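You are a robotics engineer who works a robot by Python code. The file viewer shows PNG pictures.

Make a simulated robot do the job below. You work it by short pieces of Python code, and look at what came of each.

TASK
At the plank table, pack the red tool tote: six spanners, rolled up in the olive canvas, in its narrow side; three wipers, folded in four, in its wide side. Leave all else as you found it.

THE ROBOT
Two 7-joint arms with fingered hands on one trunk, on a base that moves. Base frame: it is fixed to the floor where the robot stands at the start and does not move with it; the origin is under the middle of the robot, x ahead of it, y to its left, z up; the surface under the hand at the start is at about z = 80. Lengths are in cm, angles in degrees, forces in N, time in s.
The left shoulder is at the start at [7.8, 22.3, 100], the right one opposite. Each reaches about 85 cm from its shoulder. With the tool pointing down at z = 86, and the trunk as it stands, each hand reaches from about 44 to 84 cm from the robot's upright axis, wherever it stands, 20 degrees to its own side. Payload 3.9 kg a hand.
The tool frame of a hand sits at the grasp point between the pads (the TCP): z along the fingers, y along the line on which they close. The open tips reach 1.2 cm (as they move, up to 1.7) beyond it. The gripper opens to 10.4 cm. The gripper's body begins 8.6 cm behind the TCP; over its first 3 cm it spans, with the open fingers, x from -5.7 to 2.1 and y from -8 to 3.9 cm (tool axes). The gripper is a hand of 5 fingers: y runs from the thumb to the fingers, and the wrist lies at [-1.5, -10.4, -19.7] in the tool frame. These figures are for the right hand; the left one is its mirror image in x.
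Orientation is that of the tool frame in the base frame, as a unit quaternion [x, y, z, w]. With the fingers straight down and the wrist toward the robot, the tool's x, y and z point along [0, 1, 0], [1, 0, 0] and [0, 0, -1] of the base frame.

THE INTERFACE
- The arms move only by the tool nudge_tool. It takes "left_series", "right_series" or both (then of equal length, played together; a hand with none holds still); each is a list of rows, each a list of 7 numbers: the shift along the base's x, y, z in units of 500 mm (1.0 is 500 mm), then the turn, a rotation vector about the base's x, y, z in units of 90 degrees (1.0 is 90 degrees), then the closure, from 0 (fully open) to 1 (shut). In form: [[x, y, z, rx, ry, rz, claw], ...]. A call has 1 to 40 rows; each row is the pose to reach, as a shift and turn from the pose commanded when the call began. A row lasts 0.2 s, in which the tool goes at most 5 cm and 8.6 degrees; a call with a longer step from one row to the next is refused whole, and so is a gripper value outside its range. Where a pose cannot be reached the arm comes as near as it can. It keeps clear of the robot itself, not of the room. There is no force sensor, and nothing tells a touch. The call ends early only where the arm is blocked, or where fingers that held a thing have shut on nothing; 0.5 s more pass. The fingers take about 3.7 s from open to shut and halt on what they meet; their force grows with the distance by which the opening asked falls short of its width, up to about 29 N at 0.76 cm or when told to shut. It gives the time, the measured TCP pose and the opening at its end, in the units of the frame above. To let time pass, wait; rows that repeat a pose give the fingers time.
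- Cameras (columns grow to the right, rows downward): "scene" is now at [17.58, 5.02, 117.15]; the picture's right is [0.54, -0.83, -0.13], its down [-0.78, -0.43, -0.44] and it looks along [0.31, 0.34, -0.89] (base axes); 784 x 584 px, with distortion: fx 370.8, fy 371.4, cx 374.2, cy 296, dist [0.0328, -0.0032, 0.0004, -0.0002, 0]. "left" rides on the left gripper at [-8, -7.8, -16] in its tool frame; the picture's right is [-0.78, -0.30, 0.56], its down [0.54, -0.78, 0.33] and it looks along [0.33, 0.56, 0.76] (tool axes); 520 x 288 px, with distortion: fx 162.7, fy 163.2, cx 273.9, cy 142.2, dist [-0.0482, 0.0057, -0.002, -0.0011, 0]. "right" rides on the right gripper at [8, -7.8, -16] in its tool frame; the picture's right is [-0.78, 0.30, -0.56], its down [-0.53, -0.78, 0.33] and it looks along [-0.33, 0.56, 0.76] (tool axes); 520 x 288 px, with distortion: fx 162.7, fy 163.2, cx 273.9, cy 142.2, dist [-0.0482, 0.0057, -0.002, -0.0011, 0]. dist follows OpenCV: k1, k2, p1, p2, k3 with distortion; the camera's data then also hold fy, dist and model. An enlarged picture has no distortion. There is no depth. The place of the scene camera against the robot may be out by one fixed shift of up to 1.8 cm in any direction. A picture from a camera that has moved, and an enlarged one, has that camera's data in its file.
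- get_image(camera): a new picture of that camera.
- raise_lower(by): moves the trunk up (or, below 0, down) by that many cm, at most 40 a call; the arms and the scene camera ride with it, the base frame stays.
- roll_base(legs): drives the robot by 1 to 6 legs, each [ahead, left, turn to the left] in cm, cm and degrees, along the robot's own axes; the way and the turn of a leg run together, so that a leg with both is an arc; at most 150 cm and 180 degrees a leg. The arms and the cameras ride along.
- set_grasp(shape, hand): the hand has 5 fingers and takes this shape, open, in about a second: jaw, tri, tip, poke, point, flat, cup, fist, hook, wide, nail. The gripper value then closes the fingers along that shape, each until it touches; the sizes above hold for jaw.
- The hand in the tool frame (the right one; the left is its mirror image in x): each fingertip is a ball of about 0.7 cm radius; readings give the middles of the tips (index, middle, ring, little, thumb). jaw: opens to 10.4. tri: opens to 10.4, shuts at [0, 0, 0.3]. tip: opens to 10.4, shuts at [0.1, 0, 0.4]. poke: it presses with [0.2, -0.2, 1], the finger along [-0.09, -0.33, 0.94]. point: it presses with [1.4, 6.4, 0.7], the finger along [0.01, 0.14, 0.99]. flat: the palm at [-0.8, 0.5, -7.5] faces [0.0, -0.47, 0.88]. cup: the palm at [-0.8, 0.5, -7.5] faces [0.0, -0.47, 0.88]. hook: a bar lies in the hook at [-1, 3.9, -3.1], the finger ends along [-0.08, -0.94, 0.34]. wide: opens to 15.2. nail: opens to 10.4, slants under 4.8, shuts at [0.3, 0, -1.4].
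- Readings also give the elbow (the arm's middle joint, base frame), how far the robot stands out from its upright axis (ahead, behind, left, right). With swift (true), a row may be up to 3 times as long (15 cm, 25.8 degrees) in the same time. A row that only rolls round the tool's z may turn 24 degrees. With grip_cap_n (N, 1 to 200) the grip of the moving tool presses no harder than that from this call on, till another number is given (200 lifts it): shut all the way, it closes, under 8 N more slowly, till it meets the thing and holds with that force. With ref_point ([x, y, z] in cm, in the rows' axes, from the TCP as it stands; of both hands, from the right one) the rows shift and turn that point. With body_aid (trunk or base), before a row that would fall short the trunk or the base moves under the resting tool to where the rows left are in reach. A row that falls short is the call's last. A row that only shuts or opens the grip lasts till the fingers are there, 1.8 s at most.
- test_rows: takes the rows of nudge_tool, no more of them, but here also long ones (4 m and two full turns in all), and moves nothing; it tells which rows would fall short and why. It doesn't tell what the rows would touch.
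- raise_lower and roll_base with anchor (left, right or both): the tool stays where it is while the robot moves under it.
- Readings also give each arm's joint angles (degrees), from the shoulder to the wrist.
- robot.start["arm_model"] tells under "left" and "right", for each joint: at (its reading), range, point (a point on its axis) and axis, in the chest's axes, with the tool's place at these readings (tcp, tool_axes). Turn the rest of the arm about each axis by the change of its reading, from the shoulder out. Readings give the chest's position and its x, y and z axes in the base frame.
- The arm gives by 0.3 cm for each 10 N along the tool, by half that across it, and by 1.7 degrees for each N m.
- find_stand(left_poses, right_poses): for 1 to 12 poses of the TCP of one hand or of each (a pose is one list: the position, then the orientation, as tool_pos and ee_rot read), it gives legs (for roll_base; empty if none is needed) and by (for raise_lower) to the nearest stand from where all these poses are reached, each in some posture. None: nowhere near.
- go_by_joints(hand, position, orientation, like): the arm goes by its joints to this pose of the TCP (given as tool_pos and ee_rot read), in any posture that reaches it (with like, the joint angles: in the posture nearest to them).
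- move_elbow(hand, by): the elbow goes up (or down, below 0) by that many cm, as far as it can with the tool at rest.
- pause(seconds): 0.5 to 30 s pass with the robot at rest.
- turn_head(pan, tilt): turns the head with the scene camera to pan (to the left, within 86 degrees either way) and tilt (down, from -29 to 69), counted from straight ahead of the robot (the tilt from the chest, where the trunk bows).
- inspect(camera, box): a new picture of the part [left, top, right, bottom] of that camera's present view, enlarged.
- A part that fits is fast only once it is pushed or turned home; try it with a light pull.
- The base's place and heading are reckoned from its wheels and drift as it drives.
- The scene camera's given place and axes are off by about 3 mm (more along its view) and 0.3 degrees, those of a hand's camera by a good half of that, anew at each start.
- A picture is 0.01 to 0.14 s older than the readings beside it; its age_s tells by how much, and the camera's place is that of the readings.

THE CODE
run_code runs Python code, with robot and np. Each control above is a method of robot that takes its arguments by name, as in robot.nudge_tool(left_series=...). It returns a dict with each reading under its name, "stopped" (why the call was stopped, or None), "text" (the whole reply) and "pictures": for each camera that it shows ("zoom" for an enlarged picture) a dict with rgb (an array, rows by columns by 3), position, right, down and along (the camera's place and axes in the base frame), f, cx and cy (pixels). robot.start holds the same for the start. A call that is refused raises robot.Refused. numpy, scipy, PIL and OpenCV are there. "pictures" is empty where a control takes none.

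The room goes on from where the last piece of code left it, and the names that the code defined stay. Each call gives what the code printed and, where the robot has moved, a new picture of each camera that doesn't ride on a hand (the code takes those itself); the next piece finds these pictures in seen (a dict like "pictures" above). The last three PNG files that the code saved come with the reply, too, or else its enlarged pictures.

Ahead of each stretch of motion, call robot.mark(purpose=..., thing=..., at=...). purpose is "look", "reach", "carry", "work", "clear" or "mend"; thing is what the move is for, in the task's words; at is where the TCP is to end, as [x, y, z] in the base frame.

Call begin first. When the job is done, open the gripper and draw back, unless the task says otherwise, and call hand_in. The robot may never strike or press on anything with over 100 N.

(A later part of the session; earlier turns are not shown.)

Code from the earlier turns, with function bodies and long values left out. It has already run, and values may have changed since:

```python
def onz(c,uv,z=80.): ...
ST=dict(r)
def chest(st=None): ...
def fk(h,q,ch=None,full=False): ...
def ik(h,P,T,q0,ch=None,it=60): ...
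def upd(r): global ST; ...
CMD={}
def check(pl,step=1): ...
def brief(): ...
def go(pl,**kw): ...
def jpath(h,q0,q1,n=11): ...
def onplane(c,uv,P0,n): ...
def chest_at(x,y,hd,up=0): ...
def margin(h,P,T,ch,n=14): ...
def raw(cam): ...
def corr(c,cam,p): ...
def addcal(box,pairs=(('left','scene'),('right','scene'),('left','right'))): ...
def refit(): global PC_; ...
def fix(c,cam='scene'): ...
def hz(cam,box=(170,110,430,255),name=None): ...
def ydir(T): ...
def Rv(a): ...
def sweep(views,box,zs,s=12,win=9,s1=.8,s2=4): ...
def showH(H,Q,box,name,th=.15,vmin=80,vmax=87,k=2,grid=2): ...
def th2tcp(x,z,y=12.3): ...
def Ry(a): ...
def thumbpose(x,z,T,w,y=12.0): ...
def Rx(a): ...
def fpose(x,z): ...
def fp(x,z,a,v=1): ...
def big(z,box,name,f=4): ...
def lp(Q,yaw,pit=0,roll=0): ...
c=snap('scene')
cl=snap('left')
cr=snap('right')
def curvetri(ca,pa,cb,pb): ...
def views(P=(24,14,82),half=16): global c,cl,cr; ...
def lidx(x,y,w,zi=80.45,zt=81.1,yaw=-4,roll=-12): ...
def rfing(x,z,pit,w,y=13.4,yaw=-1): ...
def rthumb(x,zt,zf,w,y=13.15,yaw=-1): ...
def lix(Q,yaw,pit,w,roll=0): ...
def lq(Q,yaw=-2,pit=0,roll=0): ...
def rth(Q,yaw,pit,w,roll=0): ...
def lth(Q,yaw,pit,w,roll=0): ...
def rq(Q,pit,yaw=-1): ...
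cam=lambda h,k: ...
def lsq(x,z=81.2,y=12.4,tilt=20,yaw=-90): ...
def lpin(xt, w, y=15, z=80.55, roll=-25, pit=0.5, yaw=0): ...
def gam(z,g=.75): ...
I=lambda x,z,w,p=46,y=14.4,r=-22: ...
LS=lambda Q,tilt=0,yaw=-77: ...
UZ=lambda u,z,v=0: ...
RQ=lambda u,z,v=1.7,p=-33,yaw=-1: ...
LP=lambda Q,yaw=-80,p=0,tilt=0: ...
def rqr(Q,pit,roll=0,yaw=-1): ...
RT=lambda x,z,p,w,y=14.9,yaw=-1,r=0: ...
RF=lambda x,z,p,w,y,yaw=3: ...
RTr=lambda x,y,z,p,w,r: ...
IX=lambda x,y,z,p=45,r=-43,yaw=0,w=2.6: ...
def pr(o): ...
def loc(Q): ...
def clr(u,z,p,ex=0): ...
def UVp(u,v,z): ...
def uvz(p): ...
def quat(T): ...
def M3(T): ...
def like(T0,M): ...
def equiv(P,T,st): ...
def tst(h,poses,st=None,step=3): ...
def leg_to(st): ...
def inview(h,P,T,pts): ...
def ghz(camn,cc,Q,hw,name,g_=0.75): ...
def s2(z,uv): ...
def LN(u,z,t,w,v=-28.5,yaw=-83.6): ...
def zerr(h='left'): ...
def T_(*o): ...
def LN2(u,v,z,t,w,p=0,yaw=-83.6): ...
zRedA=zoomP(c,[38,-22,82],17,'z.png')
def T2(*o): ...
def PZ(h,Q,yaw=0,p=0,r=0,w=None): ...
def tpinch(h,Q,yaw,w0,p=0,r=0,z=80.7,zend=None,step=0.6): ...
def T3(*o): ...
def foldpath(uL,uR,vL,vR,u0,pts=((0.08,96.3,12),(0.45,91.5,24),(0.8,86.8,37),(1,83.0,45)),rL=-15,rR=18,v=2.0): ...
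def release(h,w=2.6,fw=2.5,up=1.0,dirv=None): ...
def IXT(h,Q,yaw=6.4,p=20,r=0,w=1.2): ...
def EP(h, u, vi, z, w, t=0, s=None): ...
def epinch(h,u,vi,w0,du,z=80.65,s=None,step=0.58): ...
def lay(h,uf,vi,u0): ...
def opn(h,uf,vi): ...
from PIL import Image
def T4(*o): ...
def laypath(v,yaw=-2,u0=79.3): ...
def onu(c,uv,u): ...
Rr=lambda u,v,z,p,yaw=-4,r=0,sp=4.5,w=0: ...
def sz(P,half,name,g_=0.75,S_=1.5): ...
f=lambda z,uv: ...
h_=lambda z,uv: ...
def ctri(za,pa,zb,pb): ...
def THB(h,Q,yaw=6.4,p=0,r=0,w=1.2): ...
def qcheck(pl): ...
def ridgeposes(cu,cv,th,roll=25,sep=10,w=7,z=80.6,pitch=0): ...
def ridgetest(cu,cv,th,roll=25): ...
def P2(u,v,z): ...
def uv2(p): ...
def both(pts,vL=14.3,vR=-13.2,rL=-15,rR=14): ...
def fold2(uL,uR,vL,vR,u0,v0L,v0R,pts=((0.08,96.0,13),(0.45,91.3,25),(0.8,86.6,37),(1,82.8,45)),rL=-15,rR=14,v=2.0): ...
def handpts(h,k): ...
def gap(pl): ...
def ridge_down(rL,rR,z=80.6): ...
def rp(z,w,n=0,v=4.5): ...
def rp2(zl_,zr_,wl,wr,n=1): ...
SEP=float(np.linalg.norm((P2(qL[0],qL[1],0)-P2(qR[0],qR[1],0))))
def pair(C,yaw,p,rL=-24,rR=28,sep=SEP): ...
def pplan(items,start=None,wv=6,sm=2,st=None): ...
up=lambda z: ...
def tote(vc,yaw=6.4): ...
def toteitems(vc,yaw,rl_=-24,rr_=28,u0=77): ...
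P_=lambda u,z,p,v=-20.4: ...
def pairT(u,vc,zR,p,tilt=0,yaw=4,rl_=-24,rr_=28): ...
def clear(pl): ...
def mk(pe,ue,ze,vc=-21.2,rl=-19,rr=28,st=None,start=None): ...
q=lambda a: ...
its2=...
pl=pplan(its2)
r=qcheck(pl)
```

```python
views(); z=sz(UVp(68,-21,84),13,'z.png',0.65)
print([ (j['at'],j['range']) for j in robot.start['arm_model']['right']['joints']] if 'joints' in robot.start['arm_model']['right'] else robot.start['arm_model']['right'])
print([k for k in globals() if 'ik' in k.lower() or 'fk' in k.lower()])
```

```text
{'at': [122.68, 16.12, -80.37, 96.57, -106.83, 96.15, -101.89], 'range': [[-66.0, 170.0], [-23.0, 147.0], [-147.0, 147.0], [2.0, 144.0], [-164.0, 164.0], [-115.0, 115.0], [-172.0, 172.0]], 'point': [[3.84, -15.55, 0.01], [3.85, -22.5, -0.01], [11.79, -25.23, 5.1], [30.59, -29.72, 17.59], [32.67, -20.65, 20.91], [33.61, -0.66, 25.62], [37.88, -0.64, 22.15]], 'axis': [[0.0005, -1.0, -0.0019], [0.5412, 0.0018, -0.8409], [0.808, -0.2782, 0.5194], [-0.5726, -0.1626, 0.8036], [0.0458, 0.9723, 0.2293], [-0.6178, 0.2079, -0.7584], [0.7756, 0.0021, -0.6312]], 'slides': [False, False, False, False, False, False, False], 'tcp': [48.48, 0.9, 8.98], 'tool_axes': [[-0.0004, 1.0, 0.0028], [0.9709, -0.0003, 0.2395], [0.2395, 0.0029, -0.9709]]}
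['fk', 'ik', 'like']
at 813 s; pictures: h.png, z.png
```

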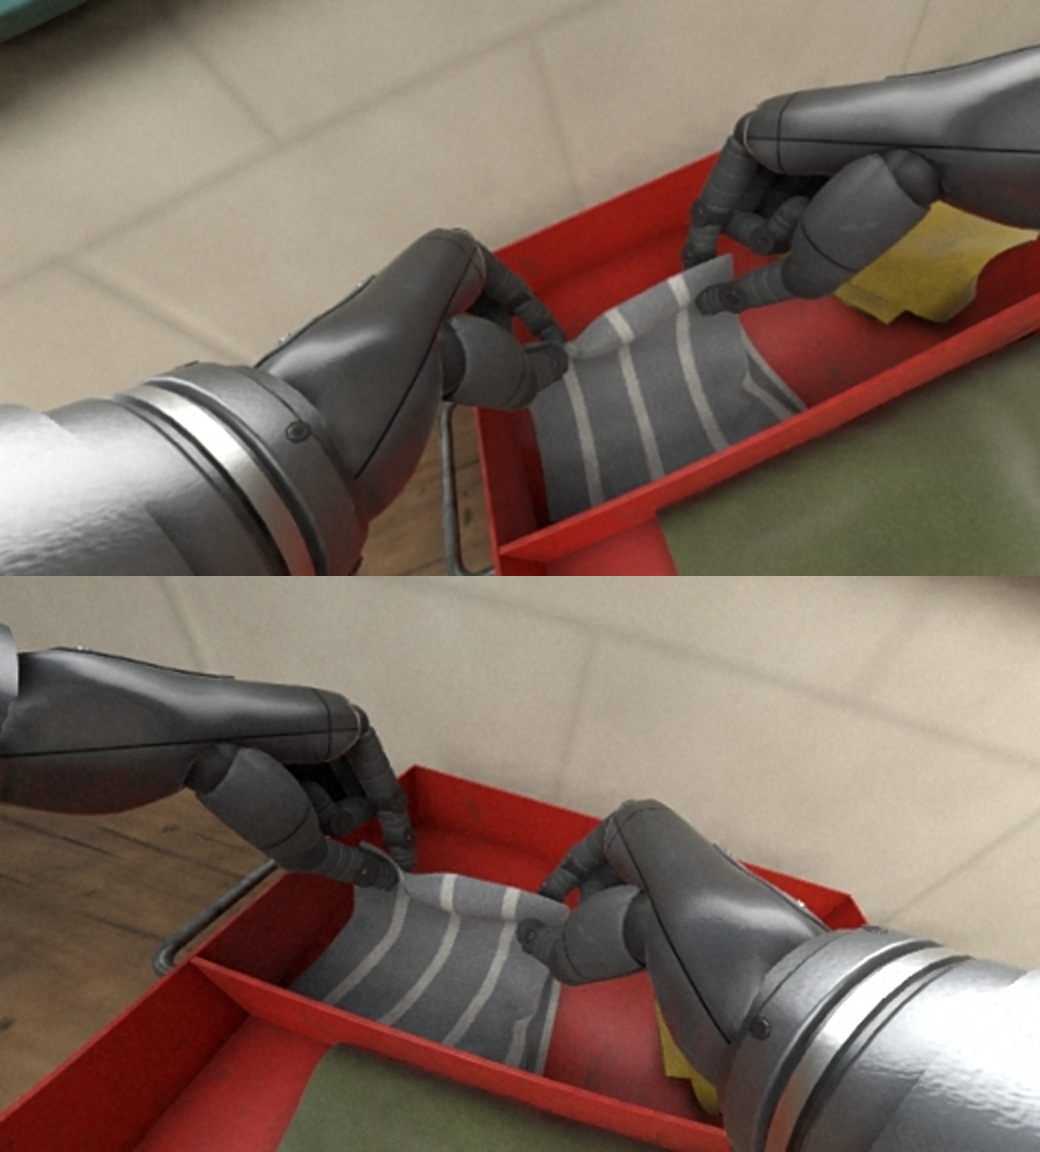

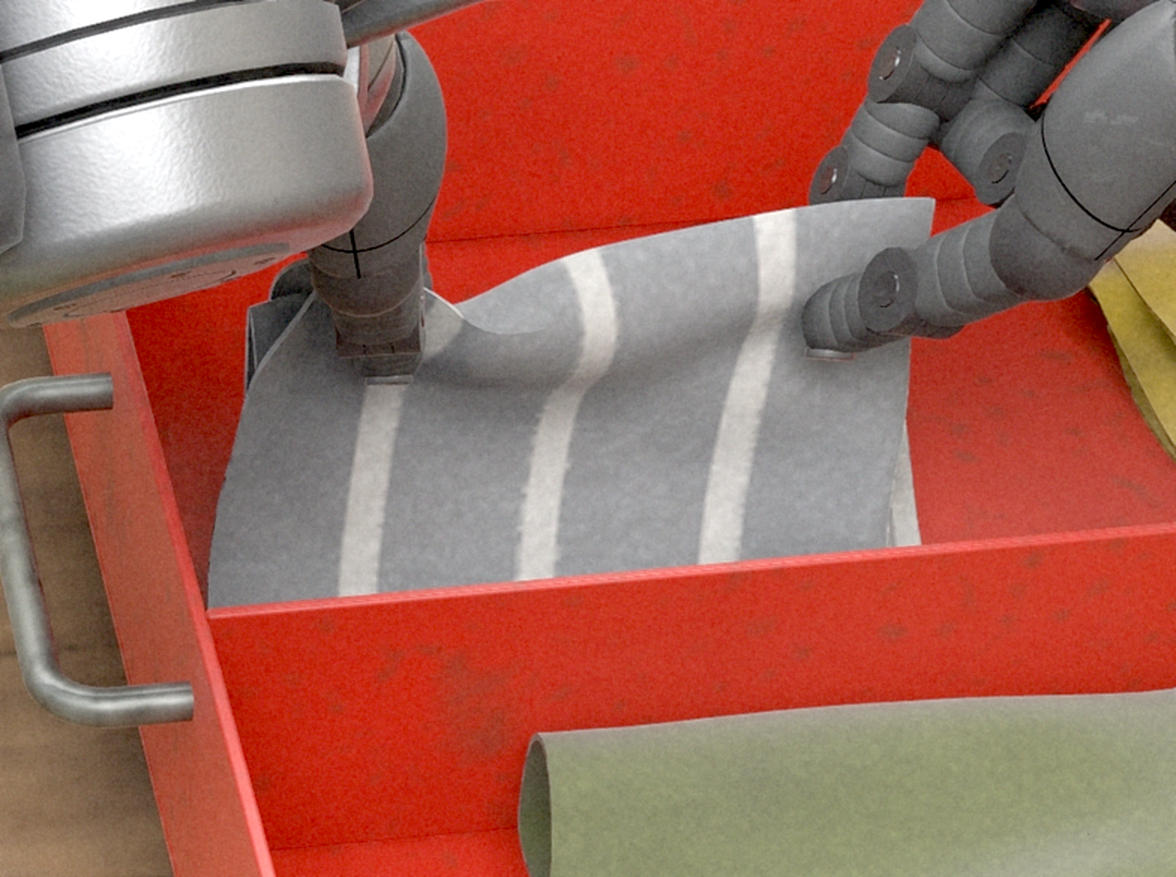

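```python
def nullscan(h,P,T,q0,ch=None,steps=12,d=8):
    out=[]
    for sg in(-1,1):
        q,e,pts=ik(h,P,T,q0,ch)
        for k in range(steps):
            p,t,pts,axs=fk(h,q,ch,True); J=np.r_[np.cross(axs,p-pts).T,20*axs.T]
            n=np.linalg.svd(J)[2][-1]; n=n*np.sign(n[2])*sg; n=n/abs(n).max()
            q,e,pts=ik(h,P,T,q+n*d,ch); out.append((np.round(q).astype(int).tolist(),round(e,2),np.round(pts[3]).tolist()))
    return sorted(out,key=lambda a:a[0][2])
qn=ST['right_joint angles']
for a in nullscan('right',CMD['right'][0],CMD['right'][1],qn,steps=8,d=10)[::2]: print(a)
print()
e=pairT(75.2,-21.2,84.3,-11,0,4,-19,28)[1]
for q0 in([80,40,-70,50,-120,40,-130],[114.7,24.6,-147.4,50,-124.7,-11.2,-79.7]):
    for a in nullscan('right',e[0],e[1],q0,steps=6,d=12)[::2]: print(a)
    print()
```

```text
([98, 33, -109, 61, -60, 20, -170], np.float64(0.03), [30.0, -39.0, 109.0])
([98, 33, -109, 61, -60, 20, -170], np.float64(0.03), [30.0, -39.0, 109.0])
([98, 33, -109, 61, -60, 20, -170], np.float64(0.03), [30.0, -39.0, 109.0])
([98, 33, -109, 61, -60, 20, -170], np.float64(0.03), [30.0, -39.0, 109.0])
([94, 34, -101, 61, -70, 23, -166], np.float64(0.02), [29.0, -40.0, 108.0])
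([85, 34, -81, 61, -87, 32, -162], np.float64(0.02), [29.0, -40.0, 103.0])
([75, 31, -61, 61, -101, 41, -163], np.float64(0.01), [29.0, -38.0, 99.0])
([67, 25, -41, 61, -114, 50, -167], np.float64(0.01), [28.0, -36.0, 96.0])

([82, 19, -73, 37, -90, 33, -170], np.float64(2.26), [33.0, -32.0, 102.0])
([82, 19, -73, 37, -90, 33, -170], np.float64(2.26), [33.0, -32.0, 102.0])
([82, 19, -73, 37, -90, 33, -170], np.float64(2.26), [33.0, -32.0, 102.0])
([82, 19, -73, 37, -90, 33, -170], np.float64(2.26), [33.0, -32.0, 102.0])
([82, 19, -73, 37, -90, 33, -170], np.float64(2.26), [33.0, -32.0, 102.0])
([82, 19, -73, 37, -90, 33, -170], np.float64(2.26), [33.0, -32.0, 102.0])

([93, 8, -145, 16, -162, -34, -35], np.float64(0.7), [35.0, -27.0, 106.0])
([93, 8, -145, 16, -162, -34, -35], np.float64(0.7), [35.0, -27.0, 106.0])
([93, 8, -145, 16, -162, -34, -35], np.float64(0.7), [35.0, -27.0, 106.0])
([93, 8, -145, 16, -162, -34, -35], np.float64(0.7), [35.0, -27.0, 106.0])
([93, 8, -145, 16, -162, -34, -35], np.float64(0.7), [35.0, -27.0, 106.0])
([93, 8, -145, 16, -162, -34, -35], np.float64(0.7), [35.0, -27.0, 106.0])
at 813 s; pictures: none, as the robot has not moved
```

```python
def pq(u,vc,z,pL,pR,yL,yR,rl,rr):
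    a=np.radians(4); lf=np.array([-np.sin(a),np.cos(a),0]); C=UVp(u,vc,z)
    return PZ('left',C+lf*SEP/2,yL,pL,rl,0),PZ('right',C-lf*SEP/2,yR,pR,rr,0)
res=[]
for yR in(-12,-4,4,12,20):
  for pR in(-22,-15,-8):
    for rr in(22,28,34):
        e=pq(75.2,-21.2,84.3,-11,pR,4,yR,-20,rr)
        q,er,_=ik('right',e[1][0],e[1][1],[88,30,-90,55,-80,28,-163],it=150)
        g_=gap({'left':[list(e[0])],'right':[list(e[1])]})[0]
        print(yR,pR,rr,np.round(q),round(er,2),g_) if er<1.0 else None
```

```text
-12 -22 22 [  89.   22.  -99.   52. -138.   22. -101.] 0.05 -2.1
-12 -22 28 [  86.   24.  -95.   51. -131.   16. -108.] 0.05 -0.6
-12 -22 34 [  85.   24.  -94.   49. -114.    9. -123.] 0.04 1.2
-12 -15 22 [  93.   19. -107.   46. -108.   22. -120.] 0.04 -3.0
-12 -15 28 [  91.   21. -103.   45.  -99.   18. -130.] 0.03 -1.2
-12 -15 34 [  87.   22.  -94.   43.  -87.   17. -146.] 0.04 0.7
-12 -8 22 [  92.   15. -101.   36.  -91.   30. -140.] 0.02 -2.2
-12 -8 28 [  90.   17.  -96.   36.  -86.   28. -146.] 0.04 -0.6
-12 -8 34 [  87.   18.  -90.   35.  -79.   26. -155.] 0.04 1.1
-4 -22 22 [  89.   22. -101.   47. -106.   14. -135.] 0.03 -0.5
-4 -22 28 [  84.   23.  -90.   44.  -85.   14. -162.] 0.03 1.2
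-4 -22 34 [  76.   23.  -70.   44.  -90.   19. -170.] 0.8 2.9
-4 -15 22 [  89.   19.  -96.   40.  -88.   23. -154.] 0.02 -1.4
-4 -15 28 [  85.   19.  -87.   37.  -78.   24. -169.] 0.02 0.5
-4 -15 34 [  78.   20.  -67.   39.  -90.   28. -170.] 0.81 2.4
-4 -8 22 [  89.   13.  -91.   27.  -80.   34. -166.] 0.05 -1.1
-4 -8 28 [  84.   14.  -71.   28.  -90.   37. -170.] 0.37 0.7
4 -22 22 [  82.   22.  -82.   44.  -90.   20. -170.] 0.75 1.2
at 813 s; pictures: none, as the robot has not moved
```

```python
its2=[(pq(71.5,-21.2,85.3,-12,-17,2,-4,-20.5,31),1.3),(pq(73.5,-21.2,84.5,-12,-20,1,-8,-20.5,33),1.2),(pq(75.2,-21.2,84.4,-12,-21,1,-10,-20.5,34),1.0)]
pl=pplan(its2); r=qcheck(pl); print(r,min(gap(pl)),clear(pl))
if r=='OK':
    robot.mark(purpose='carry',thing='grey wiper',at=[float(x) for x in pl['right'][-1][0]])
    go(pl); views(); z=sz(UVp(70,-21,83),13,'z.png',0.65); brief()
```

```text
OK 2.0 {'lleft': 0.6, 'ldiv': 4.3, 'lfar': 2.6, 'lwall': 4.6, 'rdiv': 3.3, 'rfar': 4.0}
t 816.2 rows 9 wall 27
left [76.79, -7.95, 84.71] ypr [  1.18 -12.08 -20.36] w 0.13 q [89.0, -4.6, -94.2, 28.4, 62.3, -33.2, 59.8] elb [37.4, 16.8, 104.8] err [ 0.09 -0.07 -0.01]
right [77.08, -17.49, 84.61] ypr [-10.25 -21.44  34.42] w 0.68 q [92.5, 23.0, -114.5, 48.3, -69.1, 1.3, -151.1] elb [32.1, -34.1, 106.2] err [-0.21  0.06 -0.06]
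at 816 s; pictures: scene, h.png, z.png
```

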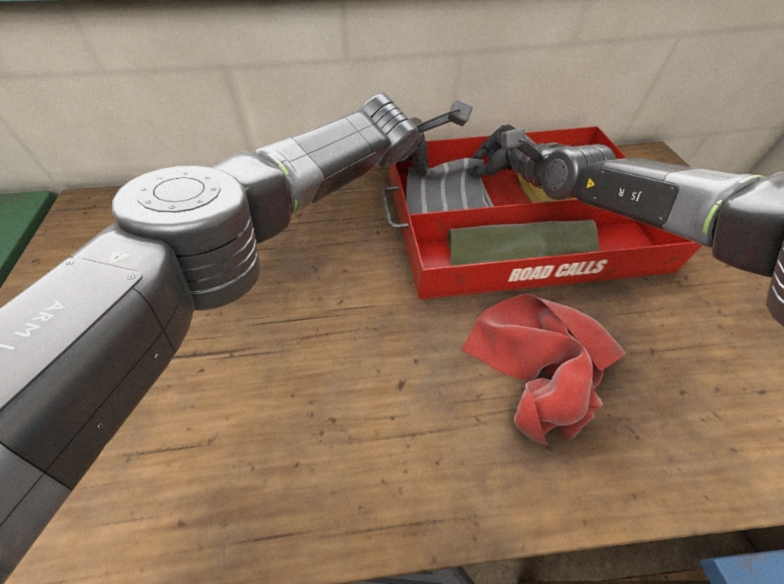

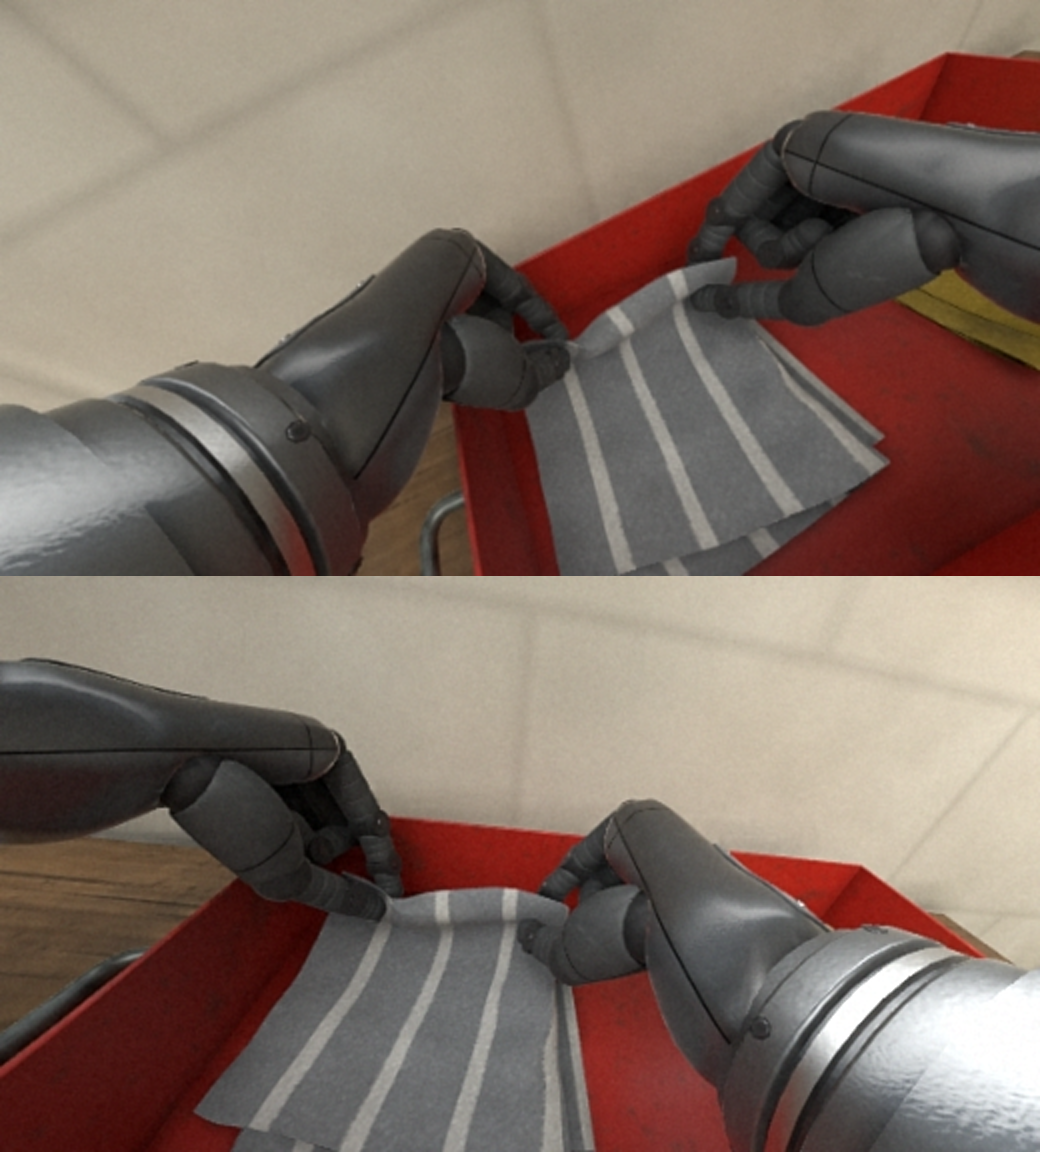

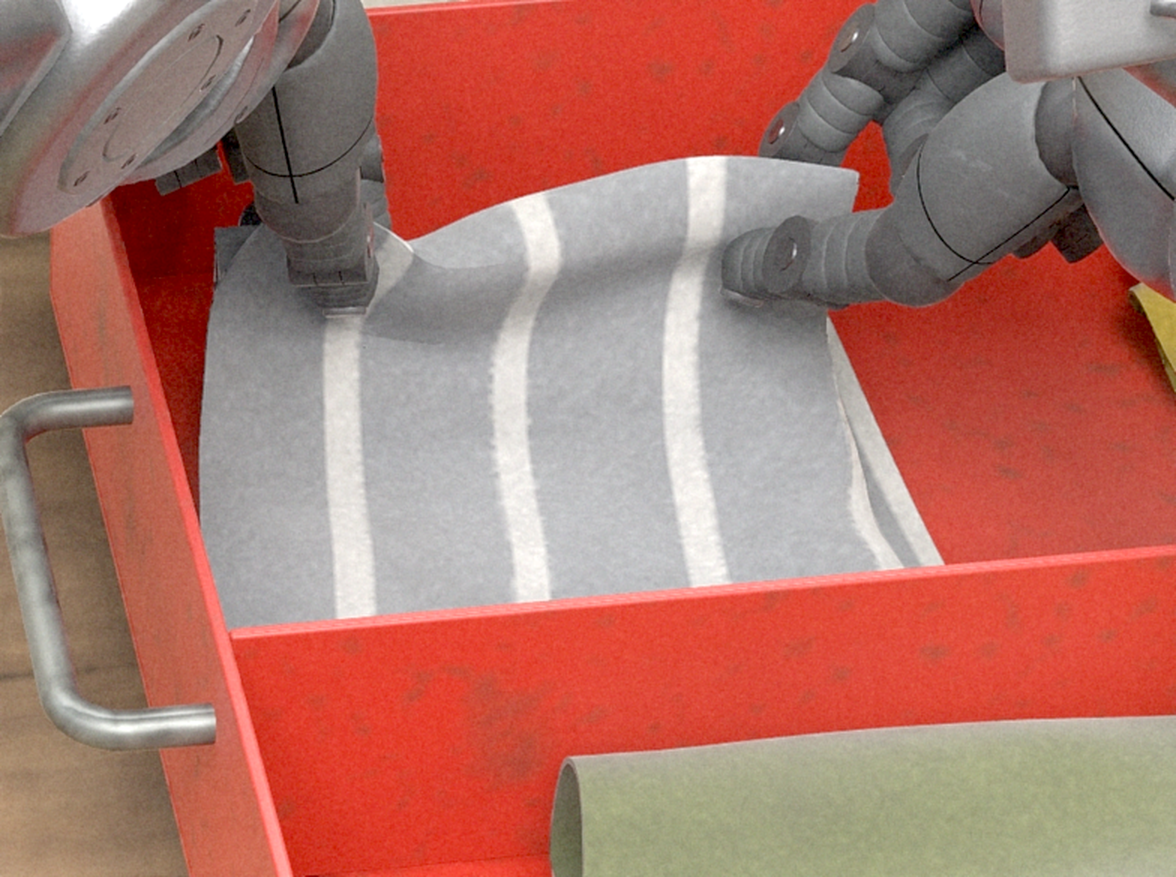

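```python
def pqw(u,vc,z,pL,pR,yL,yR,rl,rr,w,sep=SEP):
    a=np.radians(4); lf=np.array([-np.sin(a),np.cos(a),0]); C=UVp(u,vc,z)
    return PZ('left',C+lf*sep/2,yL,pL,rl,w),PZ('right',C-lf*sep/2,yR,pR,rr,w)
its2=[(pqw(75.6,-21.2,84.4,-14,-22,1,-10,-20.5,34,1.5),1),(pqw(76.5,-21.2,84.5,-18,-24,1,-10,-20.5,34,3.4),1),(pqw(76.9,-21.2,86.5,-22,-27,1,-10,-21,34,3.4),1.0),(pqw(76,-21.2,91,-26,-30,1,-10,-22,33,3.4,10.5),1.8),(pqw(70,-21.2,95,-22,-30,1,-10,-22,32,3.4,13),2.8)]
pl=pplan(its2); r=qcheck(pl); print(r,min(gap(pl)),clear(pl))
if r=='OK':
    robot.mark(purpose='clear',thing='grey wiper',at=[float(x) for x in pl['right'][-1][0]])
    go(pl); views(); z=sz(UVp(70,-21,83),13,'z.png',0.65); brief()
```

```text
OK 1.6 {'lleft': 0.6, 'lfar': 1.2, 'lwall': 3.4, 'rdiv': 3.2, 'rfar': 1.8, 'rwall': 4.7}
t 820.6 rows 16 wall 19
left [71.37, -6.62, 95.18] ypr [  1.22 -22.03 -22.  ] w 3.42 q [96.2, 14.2, -91.7, 71.2, 36.2, -48.2, 88.7] elb [38.3, 27.5, 108.9] err [ 0.02  0.03 -0.12]
right [72.04, -19.81, 95.07] ypr [-10.25 -30.17  32.07] w 3.17 q [121.5, 27.1, -147.5, 78.3, -31.9, -19.6, -169.0] elb [28.8, -36.7, 120.2] err [-0.16  0.1  -0.19]
at 821 s; pictures: scene, h.png, z.png
```

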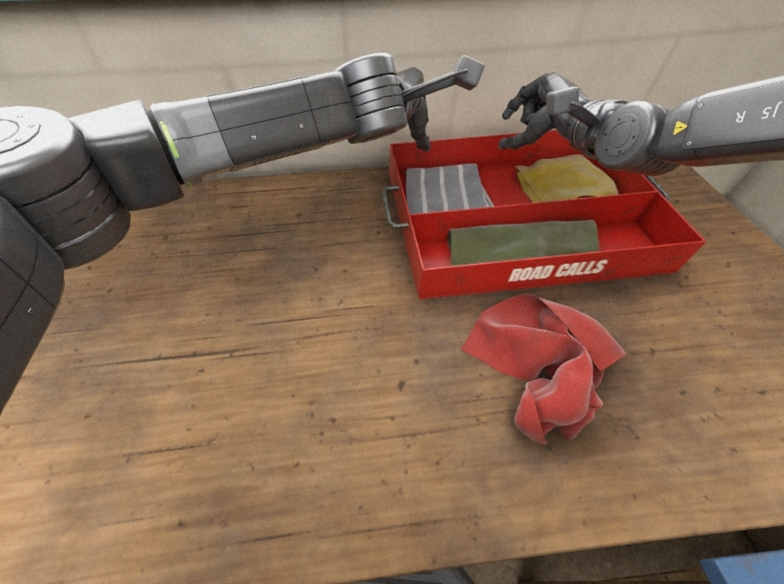

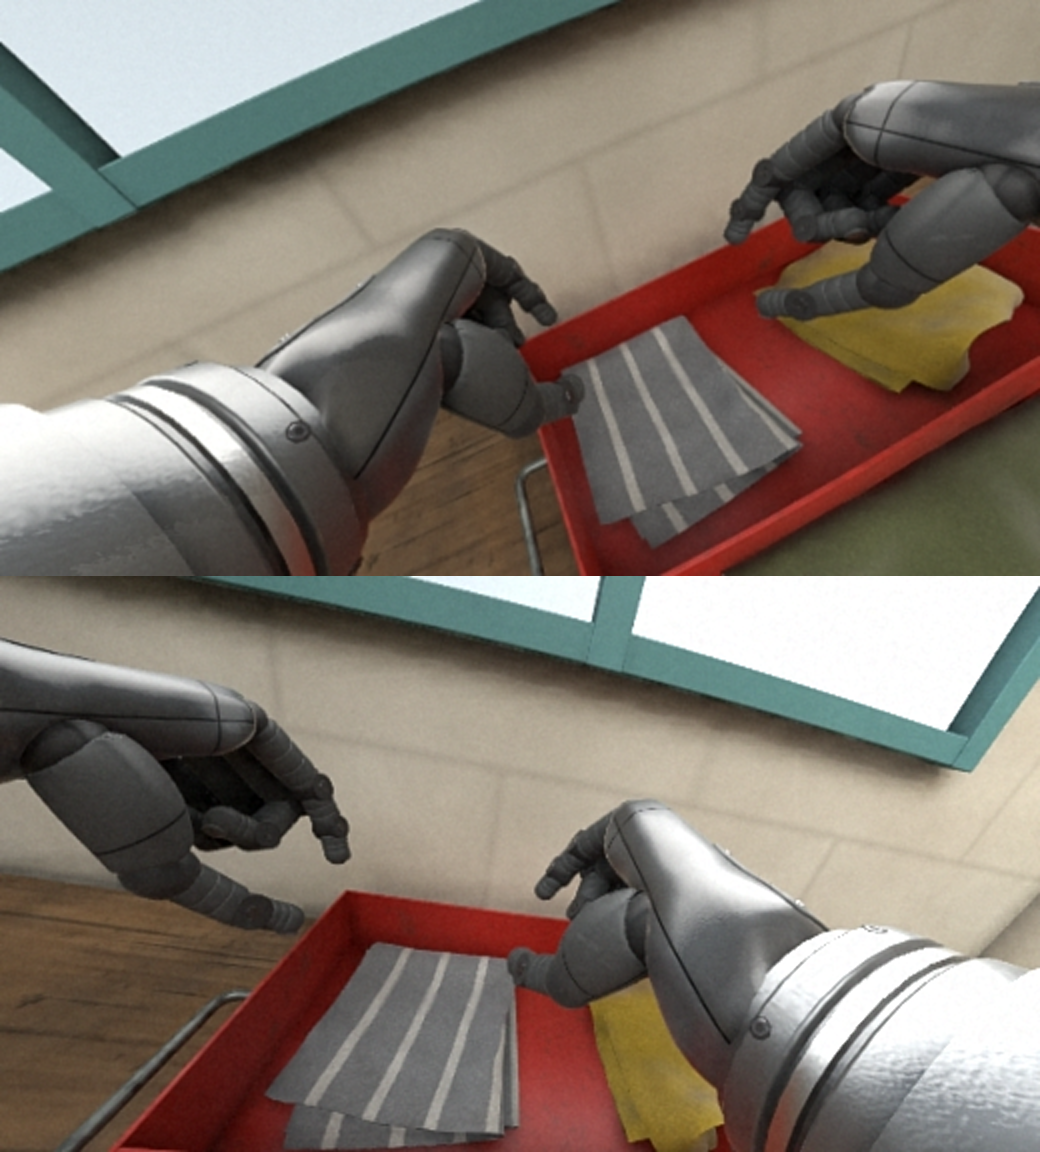

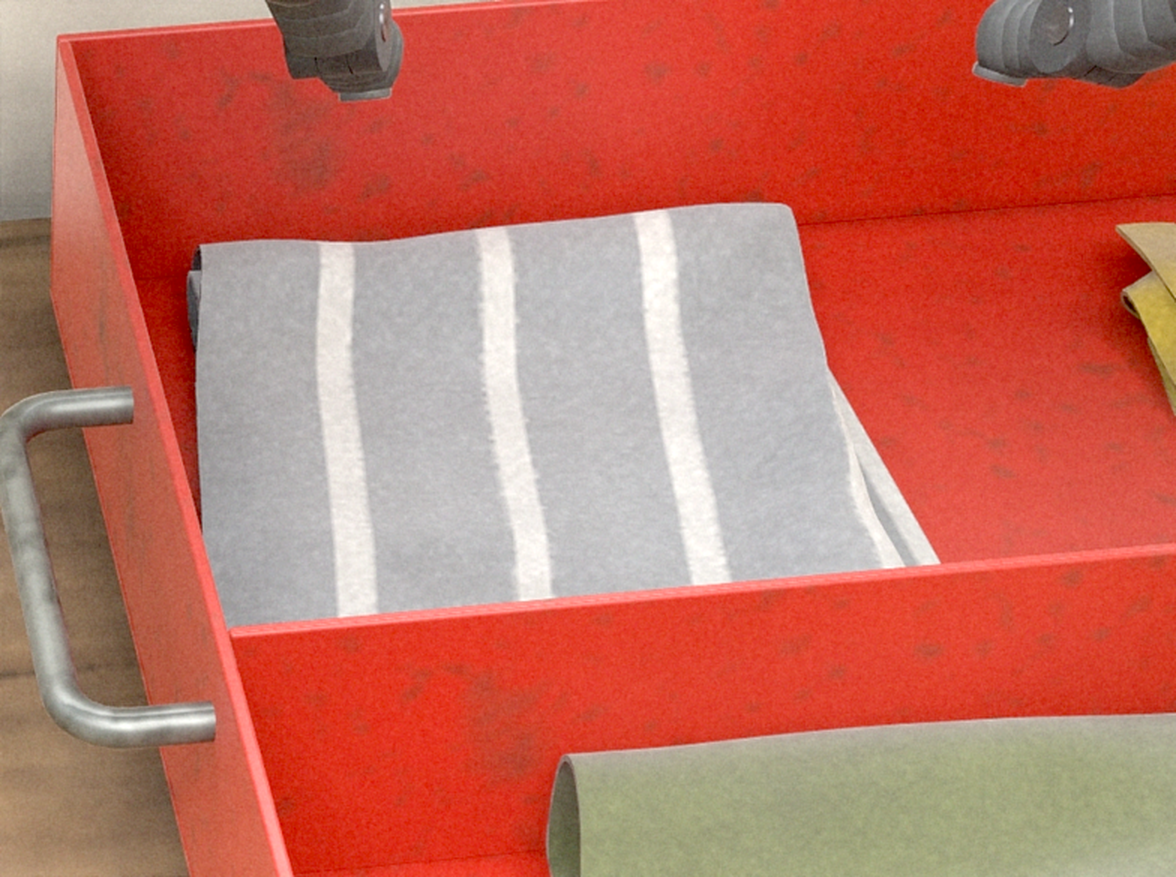

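```python
z=sz(UVp(71,-44,82),12,'z.png',0.6)
zl=ghz('left',cl,UVp(70,-43,82),80,'zl.png',0.55)
zr=ghz('right',cr,UVp(68,-38,82),70,'zr.png',0.55)
print(uvz(np.array(cl['position'])),uvz(np.array(cr['position'])))
```

```text
[ 56.26 -14.66 108.81] [ 53.69 -24.95 106.64]
at 821 s; pictures: z.png, zl.png, zr.png
```

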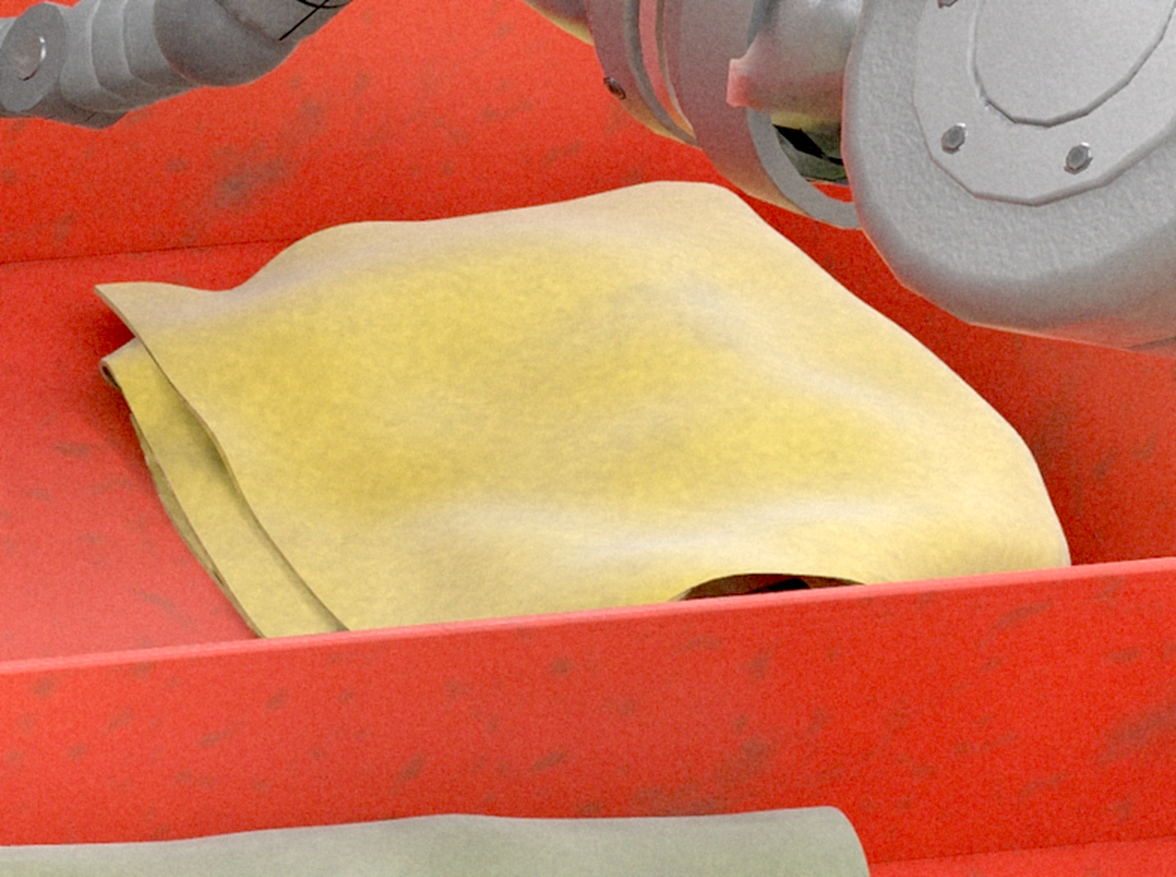

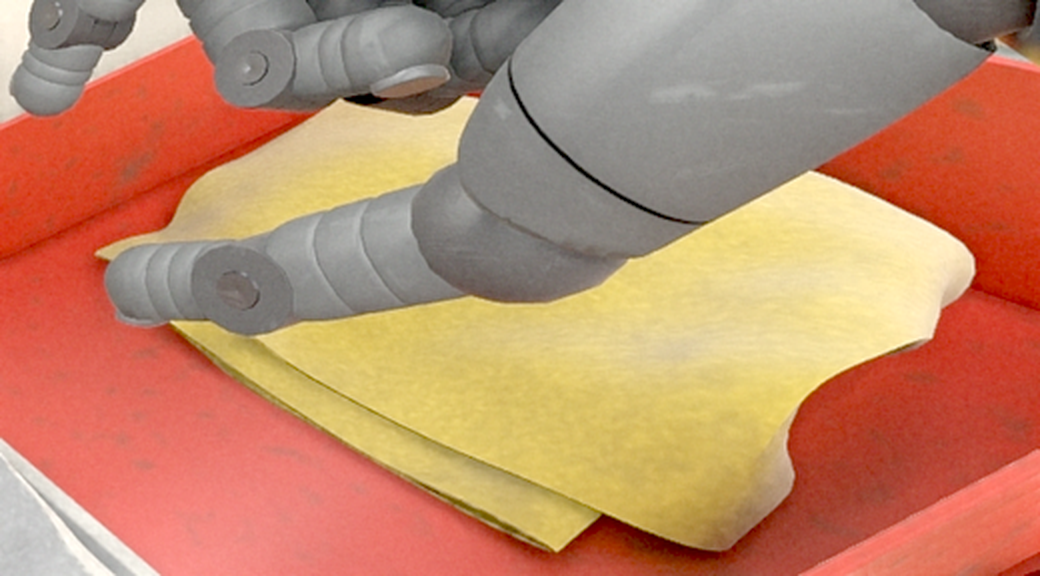

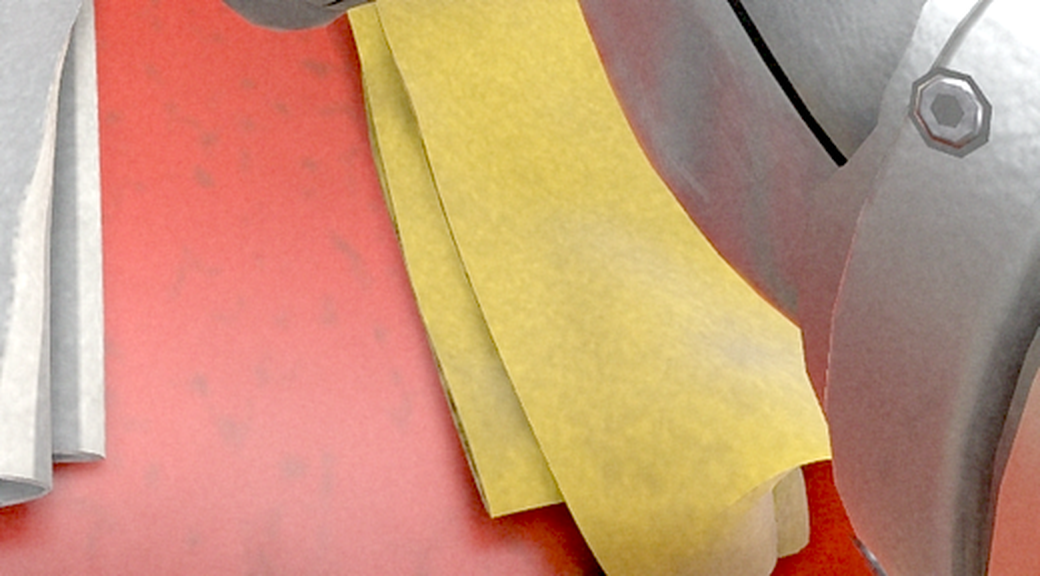

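```python
z=sz([38,-20,81],15,'z.png',0.7); zred=z
z1=sz([41,-11,81],6,'z1.png',0.7)
z2=sz([39,-29,82],6,'z2.png',0.7)
print(c['position'])
```

```text
[ 14.19   1.45 126.83]
at 821 s; pictures: z.png, z1.png, z2.png
```

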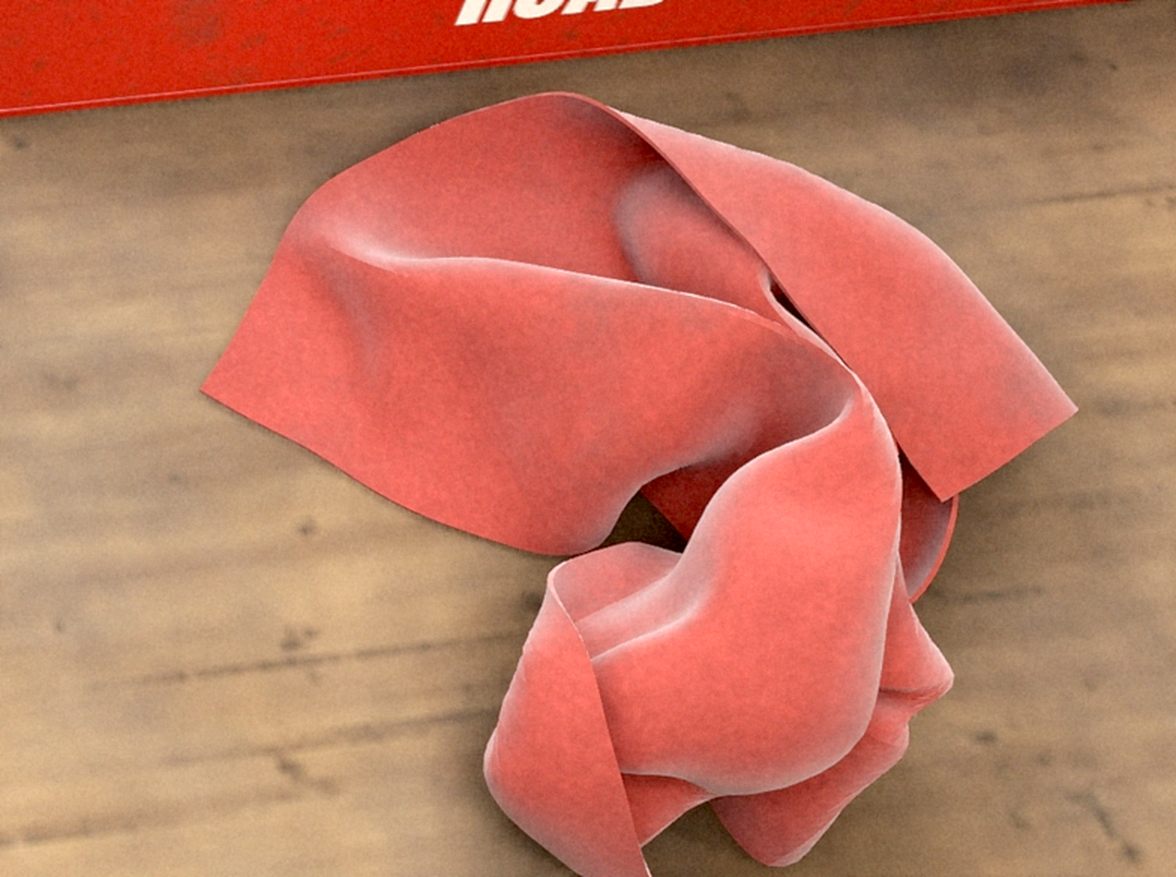

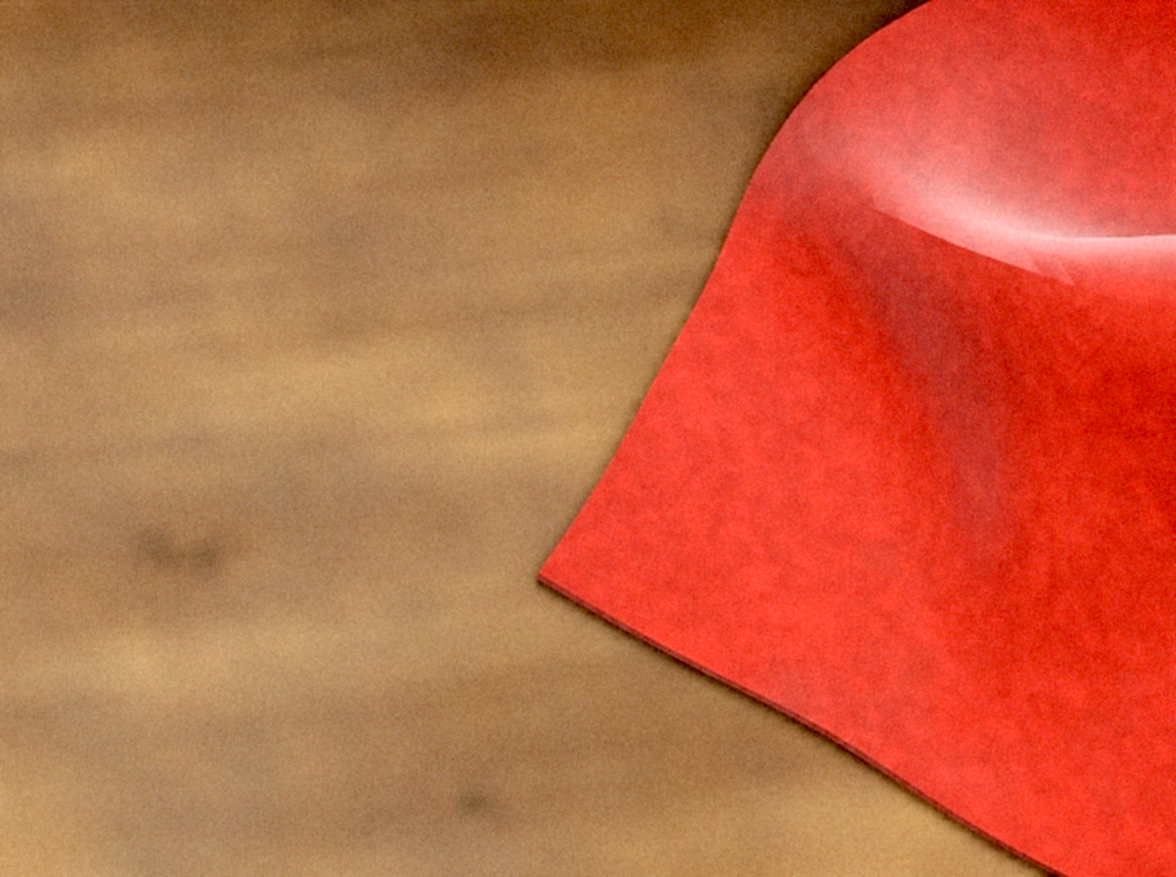

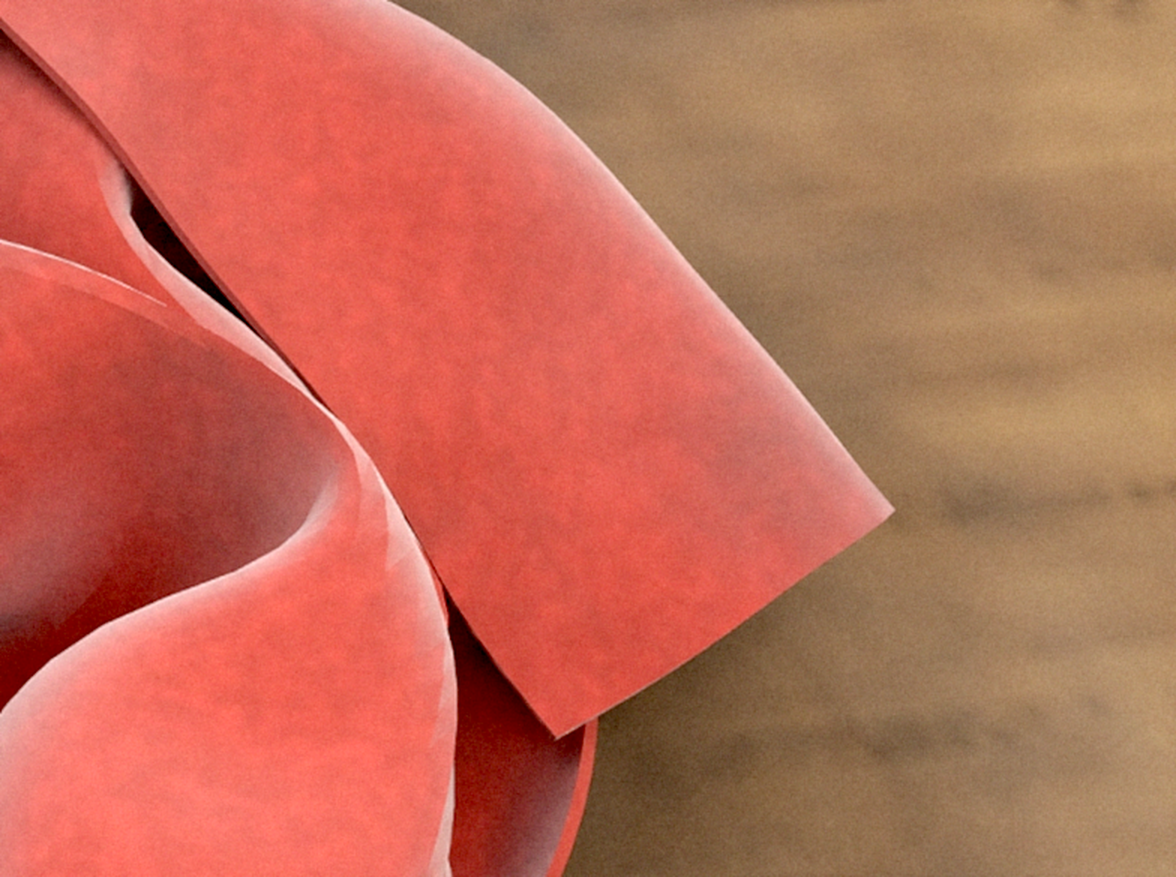

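```python
for nm,p in dict(R1=(203,390),R2=(942,500),F=(1078,408),A1=(850,375),A2=(700,195),A3=(560,92),tail=(650,877)).items():
    print(nm,[np.round(onz(zred,np.array(p)/1.5,zz),1).tolist() for zz in(80,83,85)])
ch=chest(); print(ch[0])
for yaw in(0,15,30,45,60):
  for p in(-30,-45):
    P,T,_=PZ('right',[36,-27.5,84],yaw,p,0,4)
    best=None
    for q0 in([122,16,-80,96,-107,96,-102],[60,60,-60,120,-60,60,-120],[20,40,-20,120,-30,30,-100],[90,80,-100,130,-90,60,-60]):
        q,e,pts=ik('right',P,T,q0,it=150)
        if best is None or e<best[1]-0.05: best=(q,e,pts)
    print(yaw,p,np.round(best[0]),round(best[1],2),np.round(best[2][3]),np.round(best[2][5]))
```

```text
R1 [[40.2, -10.5, 80.0], [38.5, -9.8, 83.0], [37.4, -9.2, 85.0]]
R2 [[36.8, -28.7, 80.0], [35.3, -26.7, 83.0], [34.4, -25.5, 85.0]]
F [[39.4, -33.1, 80.0], [37.7, -30.9, 83.0], [36.7, -29.5, 85.0]]
A1 [[40.4, -27.6, 80.0], [38.7, -25.7, 83.0], [37.6, -24.5, 85.0]]
A2 [[46.2, -25.4, 80.0], [44.1, -23.6, 83.0], [42.8, -22.5, 85.0]]
A3 [[49.9, -22.4, 80.0], [47.6, -20.9, 83.0], [46.1, -19.8, 85.0]]
tail [[27.6, -18.7, 80.0], [26.8, -17.4, 83.0], [26.2, -16.6, 85.0]]
[  0.36   1.73 109.6 ]
0 -30 [ -22.   40.   10.  142. -162.   42. -153.] 2.93 [ -9. -41.  86.] [ 18. -32.  94.]
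0 -45 [-20. -10.  25. 142.  52. -43. -43.] 0.87 [-10. -15.  79.] [ 15. -30.  90.]
15 -30 [ -30.   54.   17.  142. -147.   34. -158.] 0.34 [ -9. -47.  93.] [ 18. -34.  96.]
15 -45 [ -35.   42.   16.  138. -148.   12. -170.] 0.0 [-14. -42.  90.] [ 16. -35.  91.]
30 -30 [ 108.  100. -131.  135. -162.    6. -130.] 0.04 [ -4. -53. 107.] [ 20. -38.  96.]
30 -45 [ -51.   70.   22.  130. -134.  -11. -170.] 0.03 [ -8. -51. 102.] [ 18. -40.  91.]
45 -30 [  19.   98.  -46.  125. -162.  -15. -129.] 0.04 [  1. -54. 112.] [ 24. -42.  96.]
45 -45 [  93.   95. -125.  120. -149.  -30. -149.] 0.02 [ -1. -54. 108.] [ 22. -44.  91.]
60 -30 [ -23.  107.   -8.  116. -162.  -34. -130.] 0.01 [  6. -53. 116.] [ 28. -45.  96.]
60 -45 [ -40.  111.   -5.  109. -138.  -54. -156.] 0.01 [ 10. -52. 115.] [ 26. -47.  91.]
at 821 s; pictures: none, as the robot has not moved
```

```python
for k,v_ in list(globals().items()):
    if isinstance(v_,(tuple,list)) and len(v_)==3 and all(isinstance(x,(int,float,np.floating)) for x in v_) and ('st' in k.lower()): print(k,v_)
pos=set()
for k,v_ in list(globals().items()):
    if isinstance(v_,dict) and 'position' in v_ and 'rgb' in v_ and v_['rgb'].shape[1]>700: pos.add((tuple(np.round(v_['position']).tolist()),k))
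for p in sorted(pos): print(p)
import linecache
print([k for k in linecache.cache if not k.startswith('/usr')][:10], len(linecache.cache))
```

```text
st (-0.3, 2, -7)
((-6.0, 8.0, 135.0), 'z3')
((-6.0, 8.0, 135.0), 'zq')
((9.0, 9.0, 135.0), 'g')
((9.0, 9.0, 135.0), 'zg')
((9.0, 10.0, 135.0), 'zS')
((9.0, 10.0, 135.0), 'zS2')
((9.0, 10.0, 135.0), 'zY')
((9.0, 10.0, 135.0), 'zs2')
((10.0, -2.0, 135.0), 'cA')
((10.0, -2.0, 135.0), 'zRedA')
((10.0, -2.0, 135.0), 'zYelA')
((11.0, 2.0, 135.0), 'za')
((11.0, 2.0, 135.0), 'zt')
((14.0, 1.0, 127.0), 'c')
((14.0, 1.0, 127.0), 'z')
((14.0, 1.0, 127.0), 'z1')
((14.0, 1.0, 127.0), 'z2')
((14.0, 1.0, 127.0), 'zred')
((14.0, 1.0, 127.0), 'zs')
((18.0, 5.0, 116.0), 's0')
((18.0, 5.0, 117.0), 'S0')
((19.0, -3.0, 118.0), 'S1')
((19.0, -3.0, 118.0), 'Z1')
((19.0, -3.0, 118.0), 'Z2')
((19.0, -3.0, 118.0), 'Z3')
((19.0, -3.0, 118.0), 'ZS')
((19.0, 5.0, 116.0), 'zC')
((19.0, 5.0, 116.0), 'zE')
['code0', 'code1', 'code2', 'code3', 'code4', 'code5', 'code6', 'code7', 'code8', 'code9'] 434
at 821 s; pictures: none, as the robot has not moved
```

```python
ks=[k for k in linecache.cache if k.startswith('code')]
print(len(ks))
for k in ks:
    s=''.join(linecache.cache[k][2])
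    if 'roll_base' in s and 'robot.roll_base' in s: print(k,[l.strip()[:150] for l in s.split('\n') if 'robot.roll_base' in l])
gs=[k for k in ks if "thing='grey wiper'" in ''.join(linecache.cache[k][2])]; print(gs)
print(T3(f(zred,(942,500)),)if False else '')
Image.fromarray(zRedA['rgb']).save('a.png'); print(zRedA['position'])
```

```text
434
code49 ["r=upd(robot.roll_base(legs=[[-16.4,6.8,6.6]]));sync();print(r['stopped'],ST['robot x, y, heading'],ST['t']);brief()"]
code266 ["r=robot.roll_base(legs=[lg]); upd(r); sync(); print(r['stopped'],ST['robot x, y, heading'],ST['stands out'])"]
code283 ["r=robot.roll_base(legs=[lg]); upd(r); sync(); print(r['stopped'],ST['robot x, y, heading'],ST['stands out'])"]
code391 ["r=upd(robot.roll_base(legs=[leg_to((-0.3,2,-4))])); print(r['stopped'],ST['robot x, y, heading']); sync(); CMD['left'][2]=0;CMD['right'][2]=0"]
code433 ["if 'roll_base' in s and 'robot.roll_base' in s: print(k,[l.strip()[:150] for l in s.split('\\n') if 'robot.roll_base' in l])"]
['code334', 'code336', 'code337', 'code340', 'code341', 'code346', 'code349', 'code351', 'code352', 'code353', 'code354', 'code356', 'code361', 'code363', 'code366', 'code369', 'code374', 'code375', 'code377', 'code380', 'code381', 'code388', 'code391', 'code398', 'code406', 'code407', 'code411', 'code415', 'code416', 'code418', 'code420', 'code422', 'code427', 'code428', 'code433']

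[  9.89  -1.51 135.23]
at 821 s; pictures: a.png
```

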